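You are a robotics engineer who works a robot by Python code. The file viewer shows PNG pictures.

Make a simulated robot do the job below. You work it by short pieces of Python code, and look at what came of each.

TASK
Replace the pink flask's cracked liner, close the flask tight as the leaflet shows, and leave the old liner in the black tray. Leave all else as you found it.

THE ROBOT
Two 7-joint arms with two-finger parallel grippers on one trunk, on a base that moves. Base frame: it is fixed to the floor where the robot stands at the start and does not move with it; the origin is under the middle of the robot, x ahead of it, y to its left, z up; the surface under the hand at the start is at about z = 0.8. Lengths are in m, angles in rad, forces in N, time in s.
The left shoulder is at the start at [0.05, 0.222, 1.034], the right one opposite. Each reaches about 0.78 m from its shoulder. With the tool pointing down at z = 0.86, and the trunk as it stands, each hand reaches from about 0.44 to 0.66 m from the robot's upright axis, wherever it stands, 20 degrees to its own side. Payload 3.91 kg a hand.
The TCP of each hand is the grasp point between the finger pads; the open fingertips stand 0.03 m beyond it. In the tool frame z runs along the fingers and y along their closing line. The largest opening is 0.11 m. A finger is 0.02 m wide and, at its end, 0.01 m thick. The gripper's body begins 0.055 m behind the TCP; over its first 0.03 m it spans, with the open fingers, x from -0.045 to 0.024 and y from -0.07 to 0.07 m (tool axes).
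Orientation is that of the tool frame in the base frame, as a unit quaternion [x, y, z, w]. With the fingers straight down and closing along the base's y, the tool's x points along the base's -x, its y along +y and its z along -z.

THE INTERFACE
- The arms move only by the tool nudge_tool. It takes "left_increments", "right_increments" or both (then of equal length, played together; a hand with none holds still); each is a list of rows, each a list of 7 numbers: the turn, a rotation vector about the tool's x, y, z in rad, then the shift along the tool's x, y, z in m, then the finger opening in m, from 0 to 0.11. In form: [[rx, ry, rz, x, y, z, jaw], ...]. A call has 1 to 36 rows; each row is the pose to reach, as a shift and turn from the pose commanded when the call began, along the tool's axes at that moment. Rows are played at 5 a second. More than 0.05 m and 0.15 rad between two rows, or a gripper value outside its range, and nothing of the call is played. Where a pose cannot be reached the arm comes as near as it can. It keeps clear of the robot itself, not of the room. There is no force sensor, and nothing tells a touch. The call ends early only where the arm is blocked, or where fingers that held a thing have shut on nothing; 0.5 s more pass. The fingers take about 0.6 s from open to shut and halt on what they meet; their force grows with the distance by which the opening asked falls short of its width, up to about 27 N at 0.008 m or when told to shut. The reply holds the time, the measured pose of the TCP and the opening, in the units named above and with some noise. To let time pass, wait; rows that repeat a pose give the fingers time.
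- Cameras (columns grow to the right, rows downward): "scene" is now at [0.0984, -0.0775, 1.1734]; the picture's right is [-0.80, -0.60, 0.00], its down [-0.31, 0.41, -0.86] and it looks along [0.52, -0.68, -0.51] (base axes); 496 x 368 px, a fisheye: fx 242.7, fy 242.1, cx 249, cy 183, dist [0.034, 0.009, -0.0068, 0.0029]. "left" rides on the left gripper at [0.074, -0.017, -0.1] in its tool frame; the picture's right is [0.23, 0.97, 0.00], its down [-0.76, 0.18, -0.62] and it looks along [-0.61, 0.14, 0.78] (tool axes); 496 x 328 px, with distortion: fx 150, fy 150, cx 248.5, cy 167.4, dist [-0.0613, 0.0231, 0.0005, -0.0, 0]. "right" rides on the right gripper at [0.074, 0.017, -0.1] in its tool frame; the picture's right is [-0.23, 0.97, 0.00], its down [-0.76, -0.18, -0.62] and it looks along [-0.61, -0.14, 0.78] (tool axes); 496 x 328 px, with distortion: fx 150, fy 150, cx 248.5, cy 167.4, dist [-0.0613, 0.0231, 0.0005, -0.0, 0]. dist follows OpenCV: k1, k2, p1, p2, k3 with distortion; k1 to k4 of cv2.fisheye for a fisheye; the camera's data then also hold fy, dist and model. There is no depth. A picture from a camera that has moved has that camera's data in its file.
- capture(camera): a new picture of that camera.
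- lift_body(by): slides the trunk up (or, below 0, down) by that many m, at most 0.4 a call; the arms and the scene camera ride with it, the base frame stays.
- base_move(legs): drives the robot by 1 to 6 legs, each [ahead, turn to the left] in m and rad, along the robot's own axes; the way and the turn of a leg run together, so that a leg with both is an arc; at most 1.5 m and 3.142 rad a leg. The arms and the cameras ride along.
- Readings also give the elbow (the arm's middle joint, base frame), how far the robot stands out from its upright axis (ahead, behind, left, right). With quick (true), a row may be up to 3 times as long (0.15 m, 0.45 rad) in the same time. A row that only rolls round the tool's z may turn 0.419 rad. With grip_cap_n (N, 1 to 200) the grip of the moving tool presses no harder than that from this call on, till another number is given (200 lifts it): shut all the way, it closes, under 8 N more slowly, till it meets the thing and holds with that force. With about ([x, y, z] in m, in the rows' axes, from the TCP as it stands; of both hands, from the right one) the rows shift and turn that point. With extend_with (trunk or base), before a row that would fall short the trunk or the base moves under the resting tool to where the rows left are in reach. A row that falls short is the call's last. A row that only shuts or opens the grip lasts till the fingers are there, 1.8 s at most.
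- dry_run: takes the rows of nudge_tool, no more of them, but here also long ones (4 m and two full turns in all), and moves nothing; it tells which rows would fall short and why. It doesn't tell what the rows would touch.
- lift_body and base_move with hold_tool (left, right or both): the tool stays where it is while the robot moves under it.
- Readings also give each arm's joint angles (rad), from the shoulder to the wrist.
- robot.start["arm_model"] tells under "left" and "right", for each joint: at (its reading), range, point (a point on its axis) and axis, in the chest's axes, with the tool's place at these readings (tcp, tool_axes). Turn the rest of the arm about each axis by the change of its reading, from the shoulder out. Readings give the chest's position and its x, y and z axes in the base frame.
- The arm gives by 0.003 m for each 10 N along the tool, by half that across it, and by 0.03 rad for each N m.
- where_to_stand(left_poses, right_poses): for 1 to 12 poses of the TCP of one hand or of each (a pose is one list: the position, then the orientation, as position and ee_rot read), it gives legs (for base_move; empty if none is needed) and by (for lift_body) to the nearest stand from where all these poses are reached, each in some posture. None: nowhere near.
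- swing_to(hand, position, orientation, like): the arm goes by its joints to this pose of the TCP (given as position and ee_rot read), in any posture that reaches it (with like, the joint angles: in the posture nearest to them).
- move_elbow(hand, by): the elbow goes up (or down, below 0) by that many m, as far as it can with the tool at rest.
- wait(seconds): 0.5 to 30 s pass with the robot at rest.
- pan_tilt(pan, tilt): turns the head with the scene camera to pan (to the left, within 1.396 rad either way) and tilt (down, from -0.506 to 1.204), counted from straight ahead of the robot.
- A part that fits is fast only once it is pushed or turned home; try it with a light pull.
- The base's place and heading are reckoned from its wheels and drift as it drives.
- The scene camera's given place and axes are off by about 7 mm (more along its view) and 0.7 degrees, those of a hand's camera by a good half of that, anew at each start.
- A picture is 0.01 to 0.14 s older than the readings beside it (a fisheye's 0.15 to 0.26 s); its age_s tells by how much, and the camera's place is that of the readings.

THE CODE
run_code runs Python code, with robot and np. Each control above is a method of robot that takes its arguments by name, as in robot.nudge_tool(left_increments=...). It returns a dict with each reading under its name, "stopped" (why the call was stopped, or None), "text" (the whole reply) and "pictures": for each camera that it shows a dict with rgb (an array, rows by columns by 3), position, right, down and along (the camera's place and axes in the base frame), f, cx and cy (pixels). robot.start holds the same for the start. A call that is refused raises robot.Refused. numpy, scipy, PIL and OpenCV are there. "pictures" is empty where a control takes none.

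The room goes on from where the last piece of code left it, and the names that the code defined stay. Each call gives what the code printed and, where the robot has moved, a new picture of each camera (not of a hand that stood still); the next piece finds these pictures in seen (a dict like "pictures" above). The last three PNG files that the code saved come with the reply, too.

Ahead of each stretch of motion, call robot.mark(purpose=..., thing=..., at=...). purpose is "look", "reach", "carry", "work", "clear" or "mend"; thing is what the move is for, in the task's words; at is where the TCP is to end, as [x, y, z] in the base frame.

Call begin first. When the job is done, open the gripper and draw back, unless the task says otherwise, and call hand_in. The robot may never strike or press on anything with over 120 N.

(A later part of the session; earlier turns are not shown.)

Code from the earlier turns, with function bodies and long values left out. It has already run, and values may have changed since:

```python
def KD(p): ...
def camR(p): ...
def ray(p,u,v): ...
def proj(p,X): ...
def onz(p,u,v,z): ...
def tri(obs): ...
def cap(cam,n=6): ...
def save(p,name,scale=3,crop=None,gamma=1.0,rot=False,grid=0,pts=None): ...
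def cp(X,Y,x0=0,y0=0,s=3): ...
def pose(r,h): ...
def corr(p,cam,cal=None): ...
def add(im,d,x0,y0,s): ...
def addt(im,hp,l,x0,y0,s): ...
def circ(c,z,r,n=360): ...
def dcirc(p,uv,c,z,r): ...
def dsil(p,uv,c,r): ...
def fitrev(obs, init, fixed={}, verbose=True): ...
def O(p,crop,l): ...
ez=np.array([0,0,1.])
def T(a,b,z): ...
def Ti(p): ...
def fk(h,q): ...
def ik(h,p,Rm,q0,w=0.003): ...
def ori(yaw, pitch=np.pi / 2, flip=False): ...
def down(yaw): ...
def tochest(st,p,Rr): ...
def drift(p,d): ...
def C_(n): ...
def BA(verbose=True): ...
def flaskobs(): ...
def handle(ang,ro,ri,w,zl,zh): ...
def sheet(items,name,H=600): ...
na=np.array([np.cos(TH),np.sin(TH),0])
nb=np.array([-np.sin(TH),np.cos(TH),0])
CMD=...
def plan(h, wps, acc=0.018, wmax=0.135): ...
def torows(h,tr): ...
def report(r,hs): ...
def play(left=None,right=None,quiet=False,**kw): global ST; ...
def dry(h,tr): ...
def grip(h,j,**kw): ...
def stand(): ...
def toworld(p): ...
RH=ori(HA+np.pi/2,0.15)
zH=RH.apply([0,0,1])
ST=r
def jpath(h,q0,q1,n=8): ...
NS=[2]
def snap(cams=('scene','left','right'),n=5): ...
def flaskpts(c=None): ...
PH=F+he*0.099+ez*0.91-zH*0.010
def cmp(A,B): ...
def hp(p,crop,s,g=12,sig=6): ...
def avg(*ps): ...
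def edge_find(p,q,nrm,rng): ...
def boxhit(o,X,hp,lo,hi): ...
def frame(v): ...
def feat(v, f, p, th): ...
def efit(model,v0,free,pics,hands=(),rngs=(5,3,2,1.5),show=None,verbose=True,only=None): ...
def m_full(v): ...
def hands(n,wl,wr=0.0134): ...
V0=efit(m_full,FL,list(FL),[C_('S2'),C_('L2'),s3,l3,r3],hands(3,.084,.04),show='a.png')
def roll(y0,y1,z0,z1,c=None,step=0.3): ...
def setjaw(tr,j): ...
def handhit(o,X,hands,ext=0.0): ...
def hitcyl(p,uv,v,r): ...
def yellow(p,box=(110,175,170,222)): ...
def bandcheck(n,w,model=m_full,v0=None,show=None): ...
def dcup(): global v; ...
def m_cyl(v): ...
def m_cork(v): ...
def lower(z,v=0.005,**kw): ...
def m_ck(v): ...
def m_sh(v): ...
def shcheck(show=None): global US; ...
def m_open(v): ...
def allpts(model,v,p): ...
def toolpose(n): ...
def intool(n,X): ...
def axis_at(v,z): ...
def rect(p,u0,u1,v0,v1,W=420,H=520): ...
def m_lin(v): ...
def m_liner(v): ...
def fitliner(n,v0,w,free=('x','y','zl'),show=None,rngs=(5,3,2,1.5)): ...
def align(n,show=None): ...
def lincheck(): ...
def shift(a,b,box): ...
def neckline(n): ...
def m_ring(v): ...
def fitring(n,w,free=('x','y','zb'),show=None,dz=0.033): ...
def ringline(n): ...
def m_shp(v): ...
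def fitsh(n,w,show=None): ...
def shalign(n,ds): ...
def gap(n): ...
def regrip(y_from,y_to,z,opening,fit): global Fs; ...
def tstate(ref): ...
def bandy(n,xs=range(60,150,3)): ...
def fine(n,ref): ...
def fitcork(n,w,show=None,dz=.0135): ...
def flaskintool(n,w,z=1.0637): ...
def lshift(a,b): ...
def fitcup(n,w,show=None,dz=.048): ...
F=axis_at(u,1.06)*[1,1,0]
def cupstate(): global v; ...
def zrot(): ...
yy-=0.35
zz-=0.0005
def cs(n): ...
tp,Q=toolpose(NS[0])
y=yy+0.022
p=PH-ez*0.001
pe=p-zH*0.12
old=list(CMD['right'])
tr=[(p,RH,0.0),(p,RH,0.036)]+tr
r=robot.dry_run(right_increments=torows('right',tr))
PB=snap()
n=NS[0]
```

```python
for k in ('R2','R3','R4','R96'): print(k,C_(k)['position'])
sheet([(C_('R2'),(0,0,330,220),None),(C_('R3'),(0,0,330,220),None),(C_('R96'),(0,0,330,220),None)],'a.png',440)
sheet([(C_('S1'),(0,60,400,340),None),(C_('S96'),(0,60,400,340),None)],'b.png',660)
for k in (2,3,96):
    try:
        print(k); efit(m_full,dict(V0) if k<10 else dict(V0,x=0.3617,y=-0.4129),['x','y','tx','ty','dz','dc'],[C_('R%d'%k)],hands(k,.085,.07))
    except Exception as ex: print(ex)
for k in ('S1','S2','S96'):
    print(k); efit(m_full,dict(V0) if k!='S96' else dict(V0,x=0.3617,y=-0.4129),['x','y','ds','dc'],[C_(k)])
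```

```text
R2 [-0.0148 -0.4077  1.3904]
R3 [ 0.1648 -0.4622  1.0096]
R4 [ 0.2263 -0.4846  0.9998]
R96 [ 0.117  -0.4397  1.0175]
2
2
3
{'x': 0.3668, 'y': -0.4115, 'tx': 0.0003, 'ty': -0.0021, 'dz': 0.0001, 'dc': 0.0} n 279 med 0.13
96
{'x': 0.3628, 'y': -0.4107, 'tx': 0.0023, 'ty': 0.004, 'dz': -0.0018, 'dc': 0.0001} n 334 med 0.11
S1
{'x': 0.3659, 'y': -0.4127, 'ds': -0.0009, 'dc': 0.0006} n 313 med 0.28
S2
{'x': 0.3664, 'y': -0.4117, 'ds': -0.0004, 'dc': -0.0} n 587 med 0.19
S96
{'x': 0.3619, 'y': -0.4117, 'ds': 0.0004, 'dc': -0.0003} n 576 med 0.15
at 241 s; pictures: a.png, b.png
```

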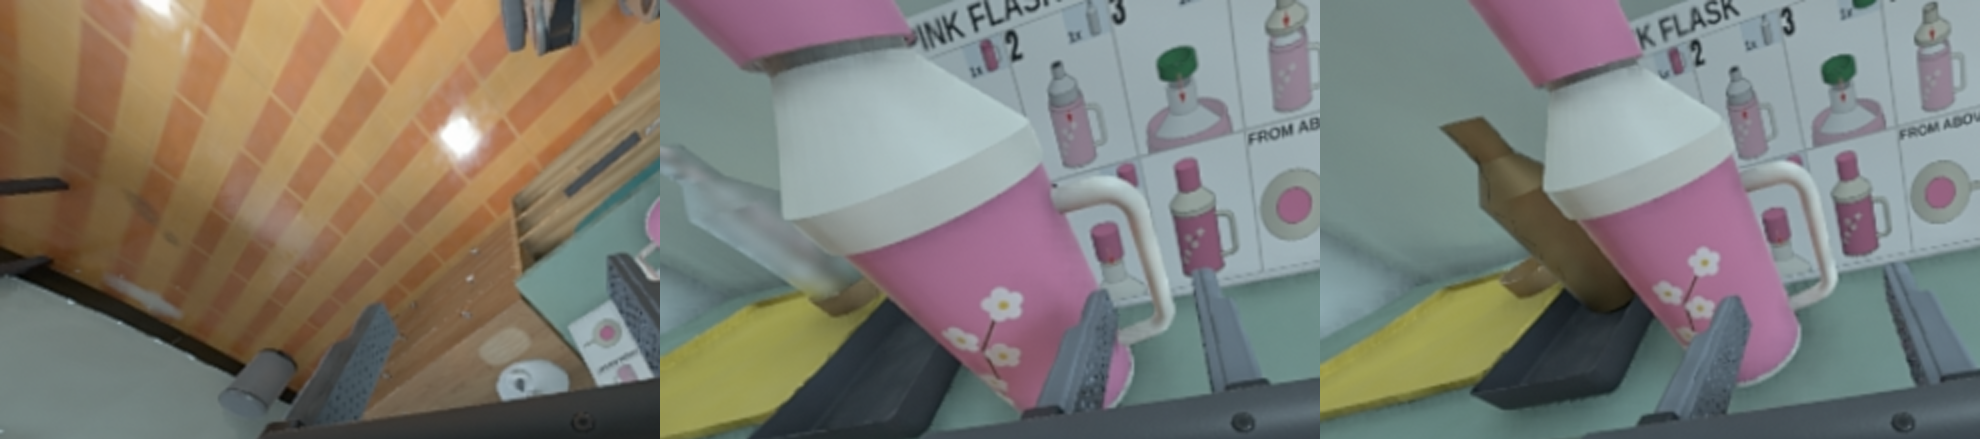

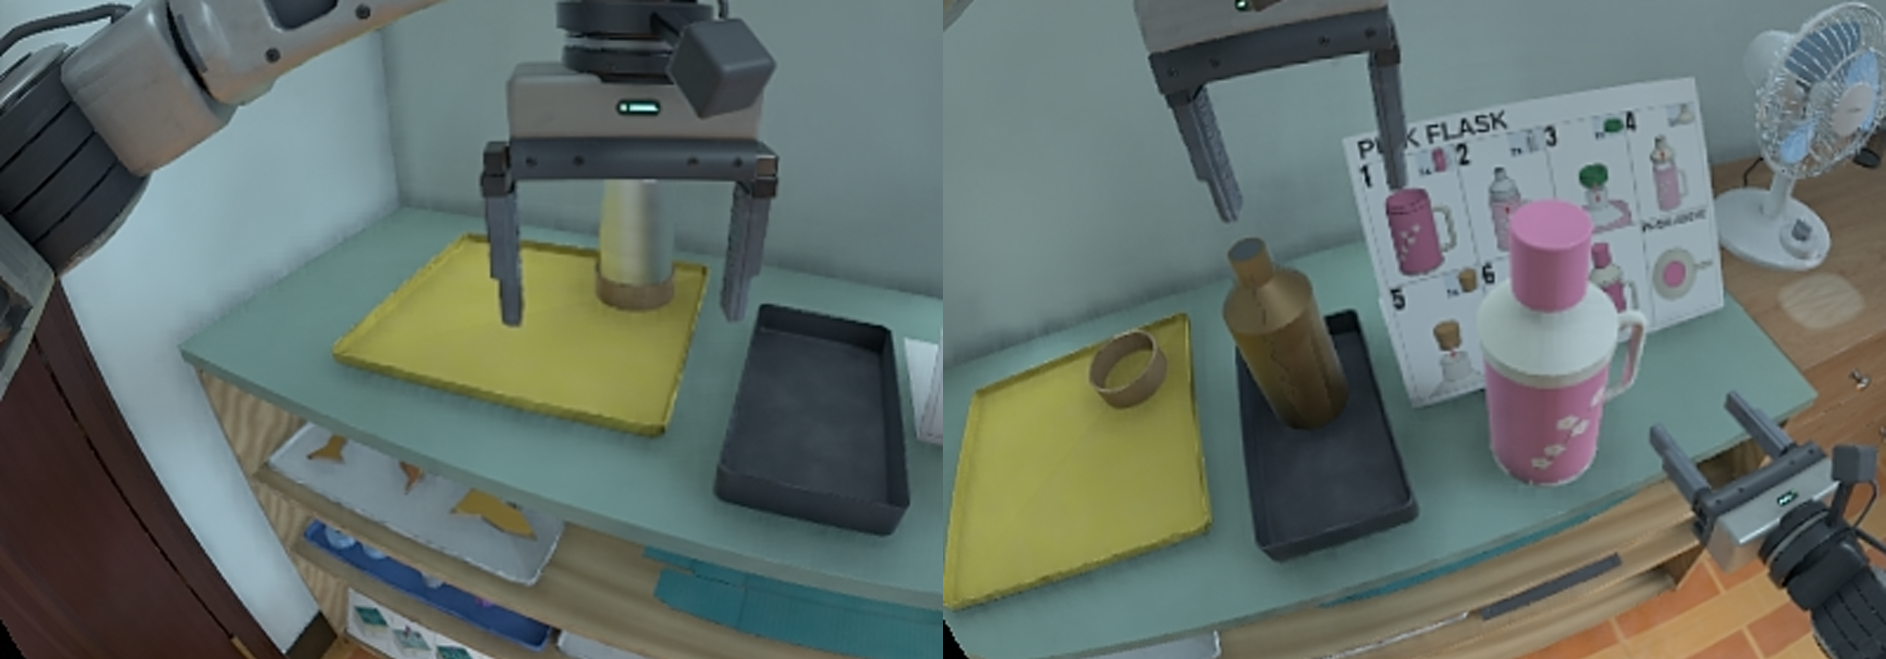

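Request:
hand_in()

```text
Handed in.
```

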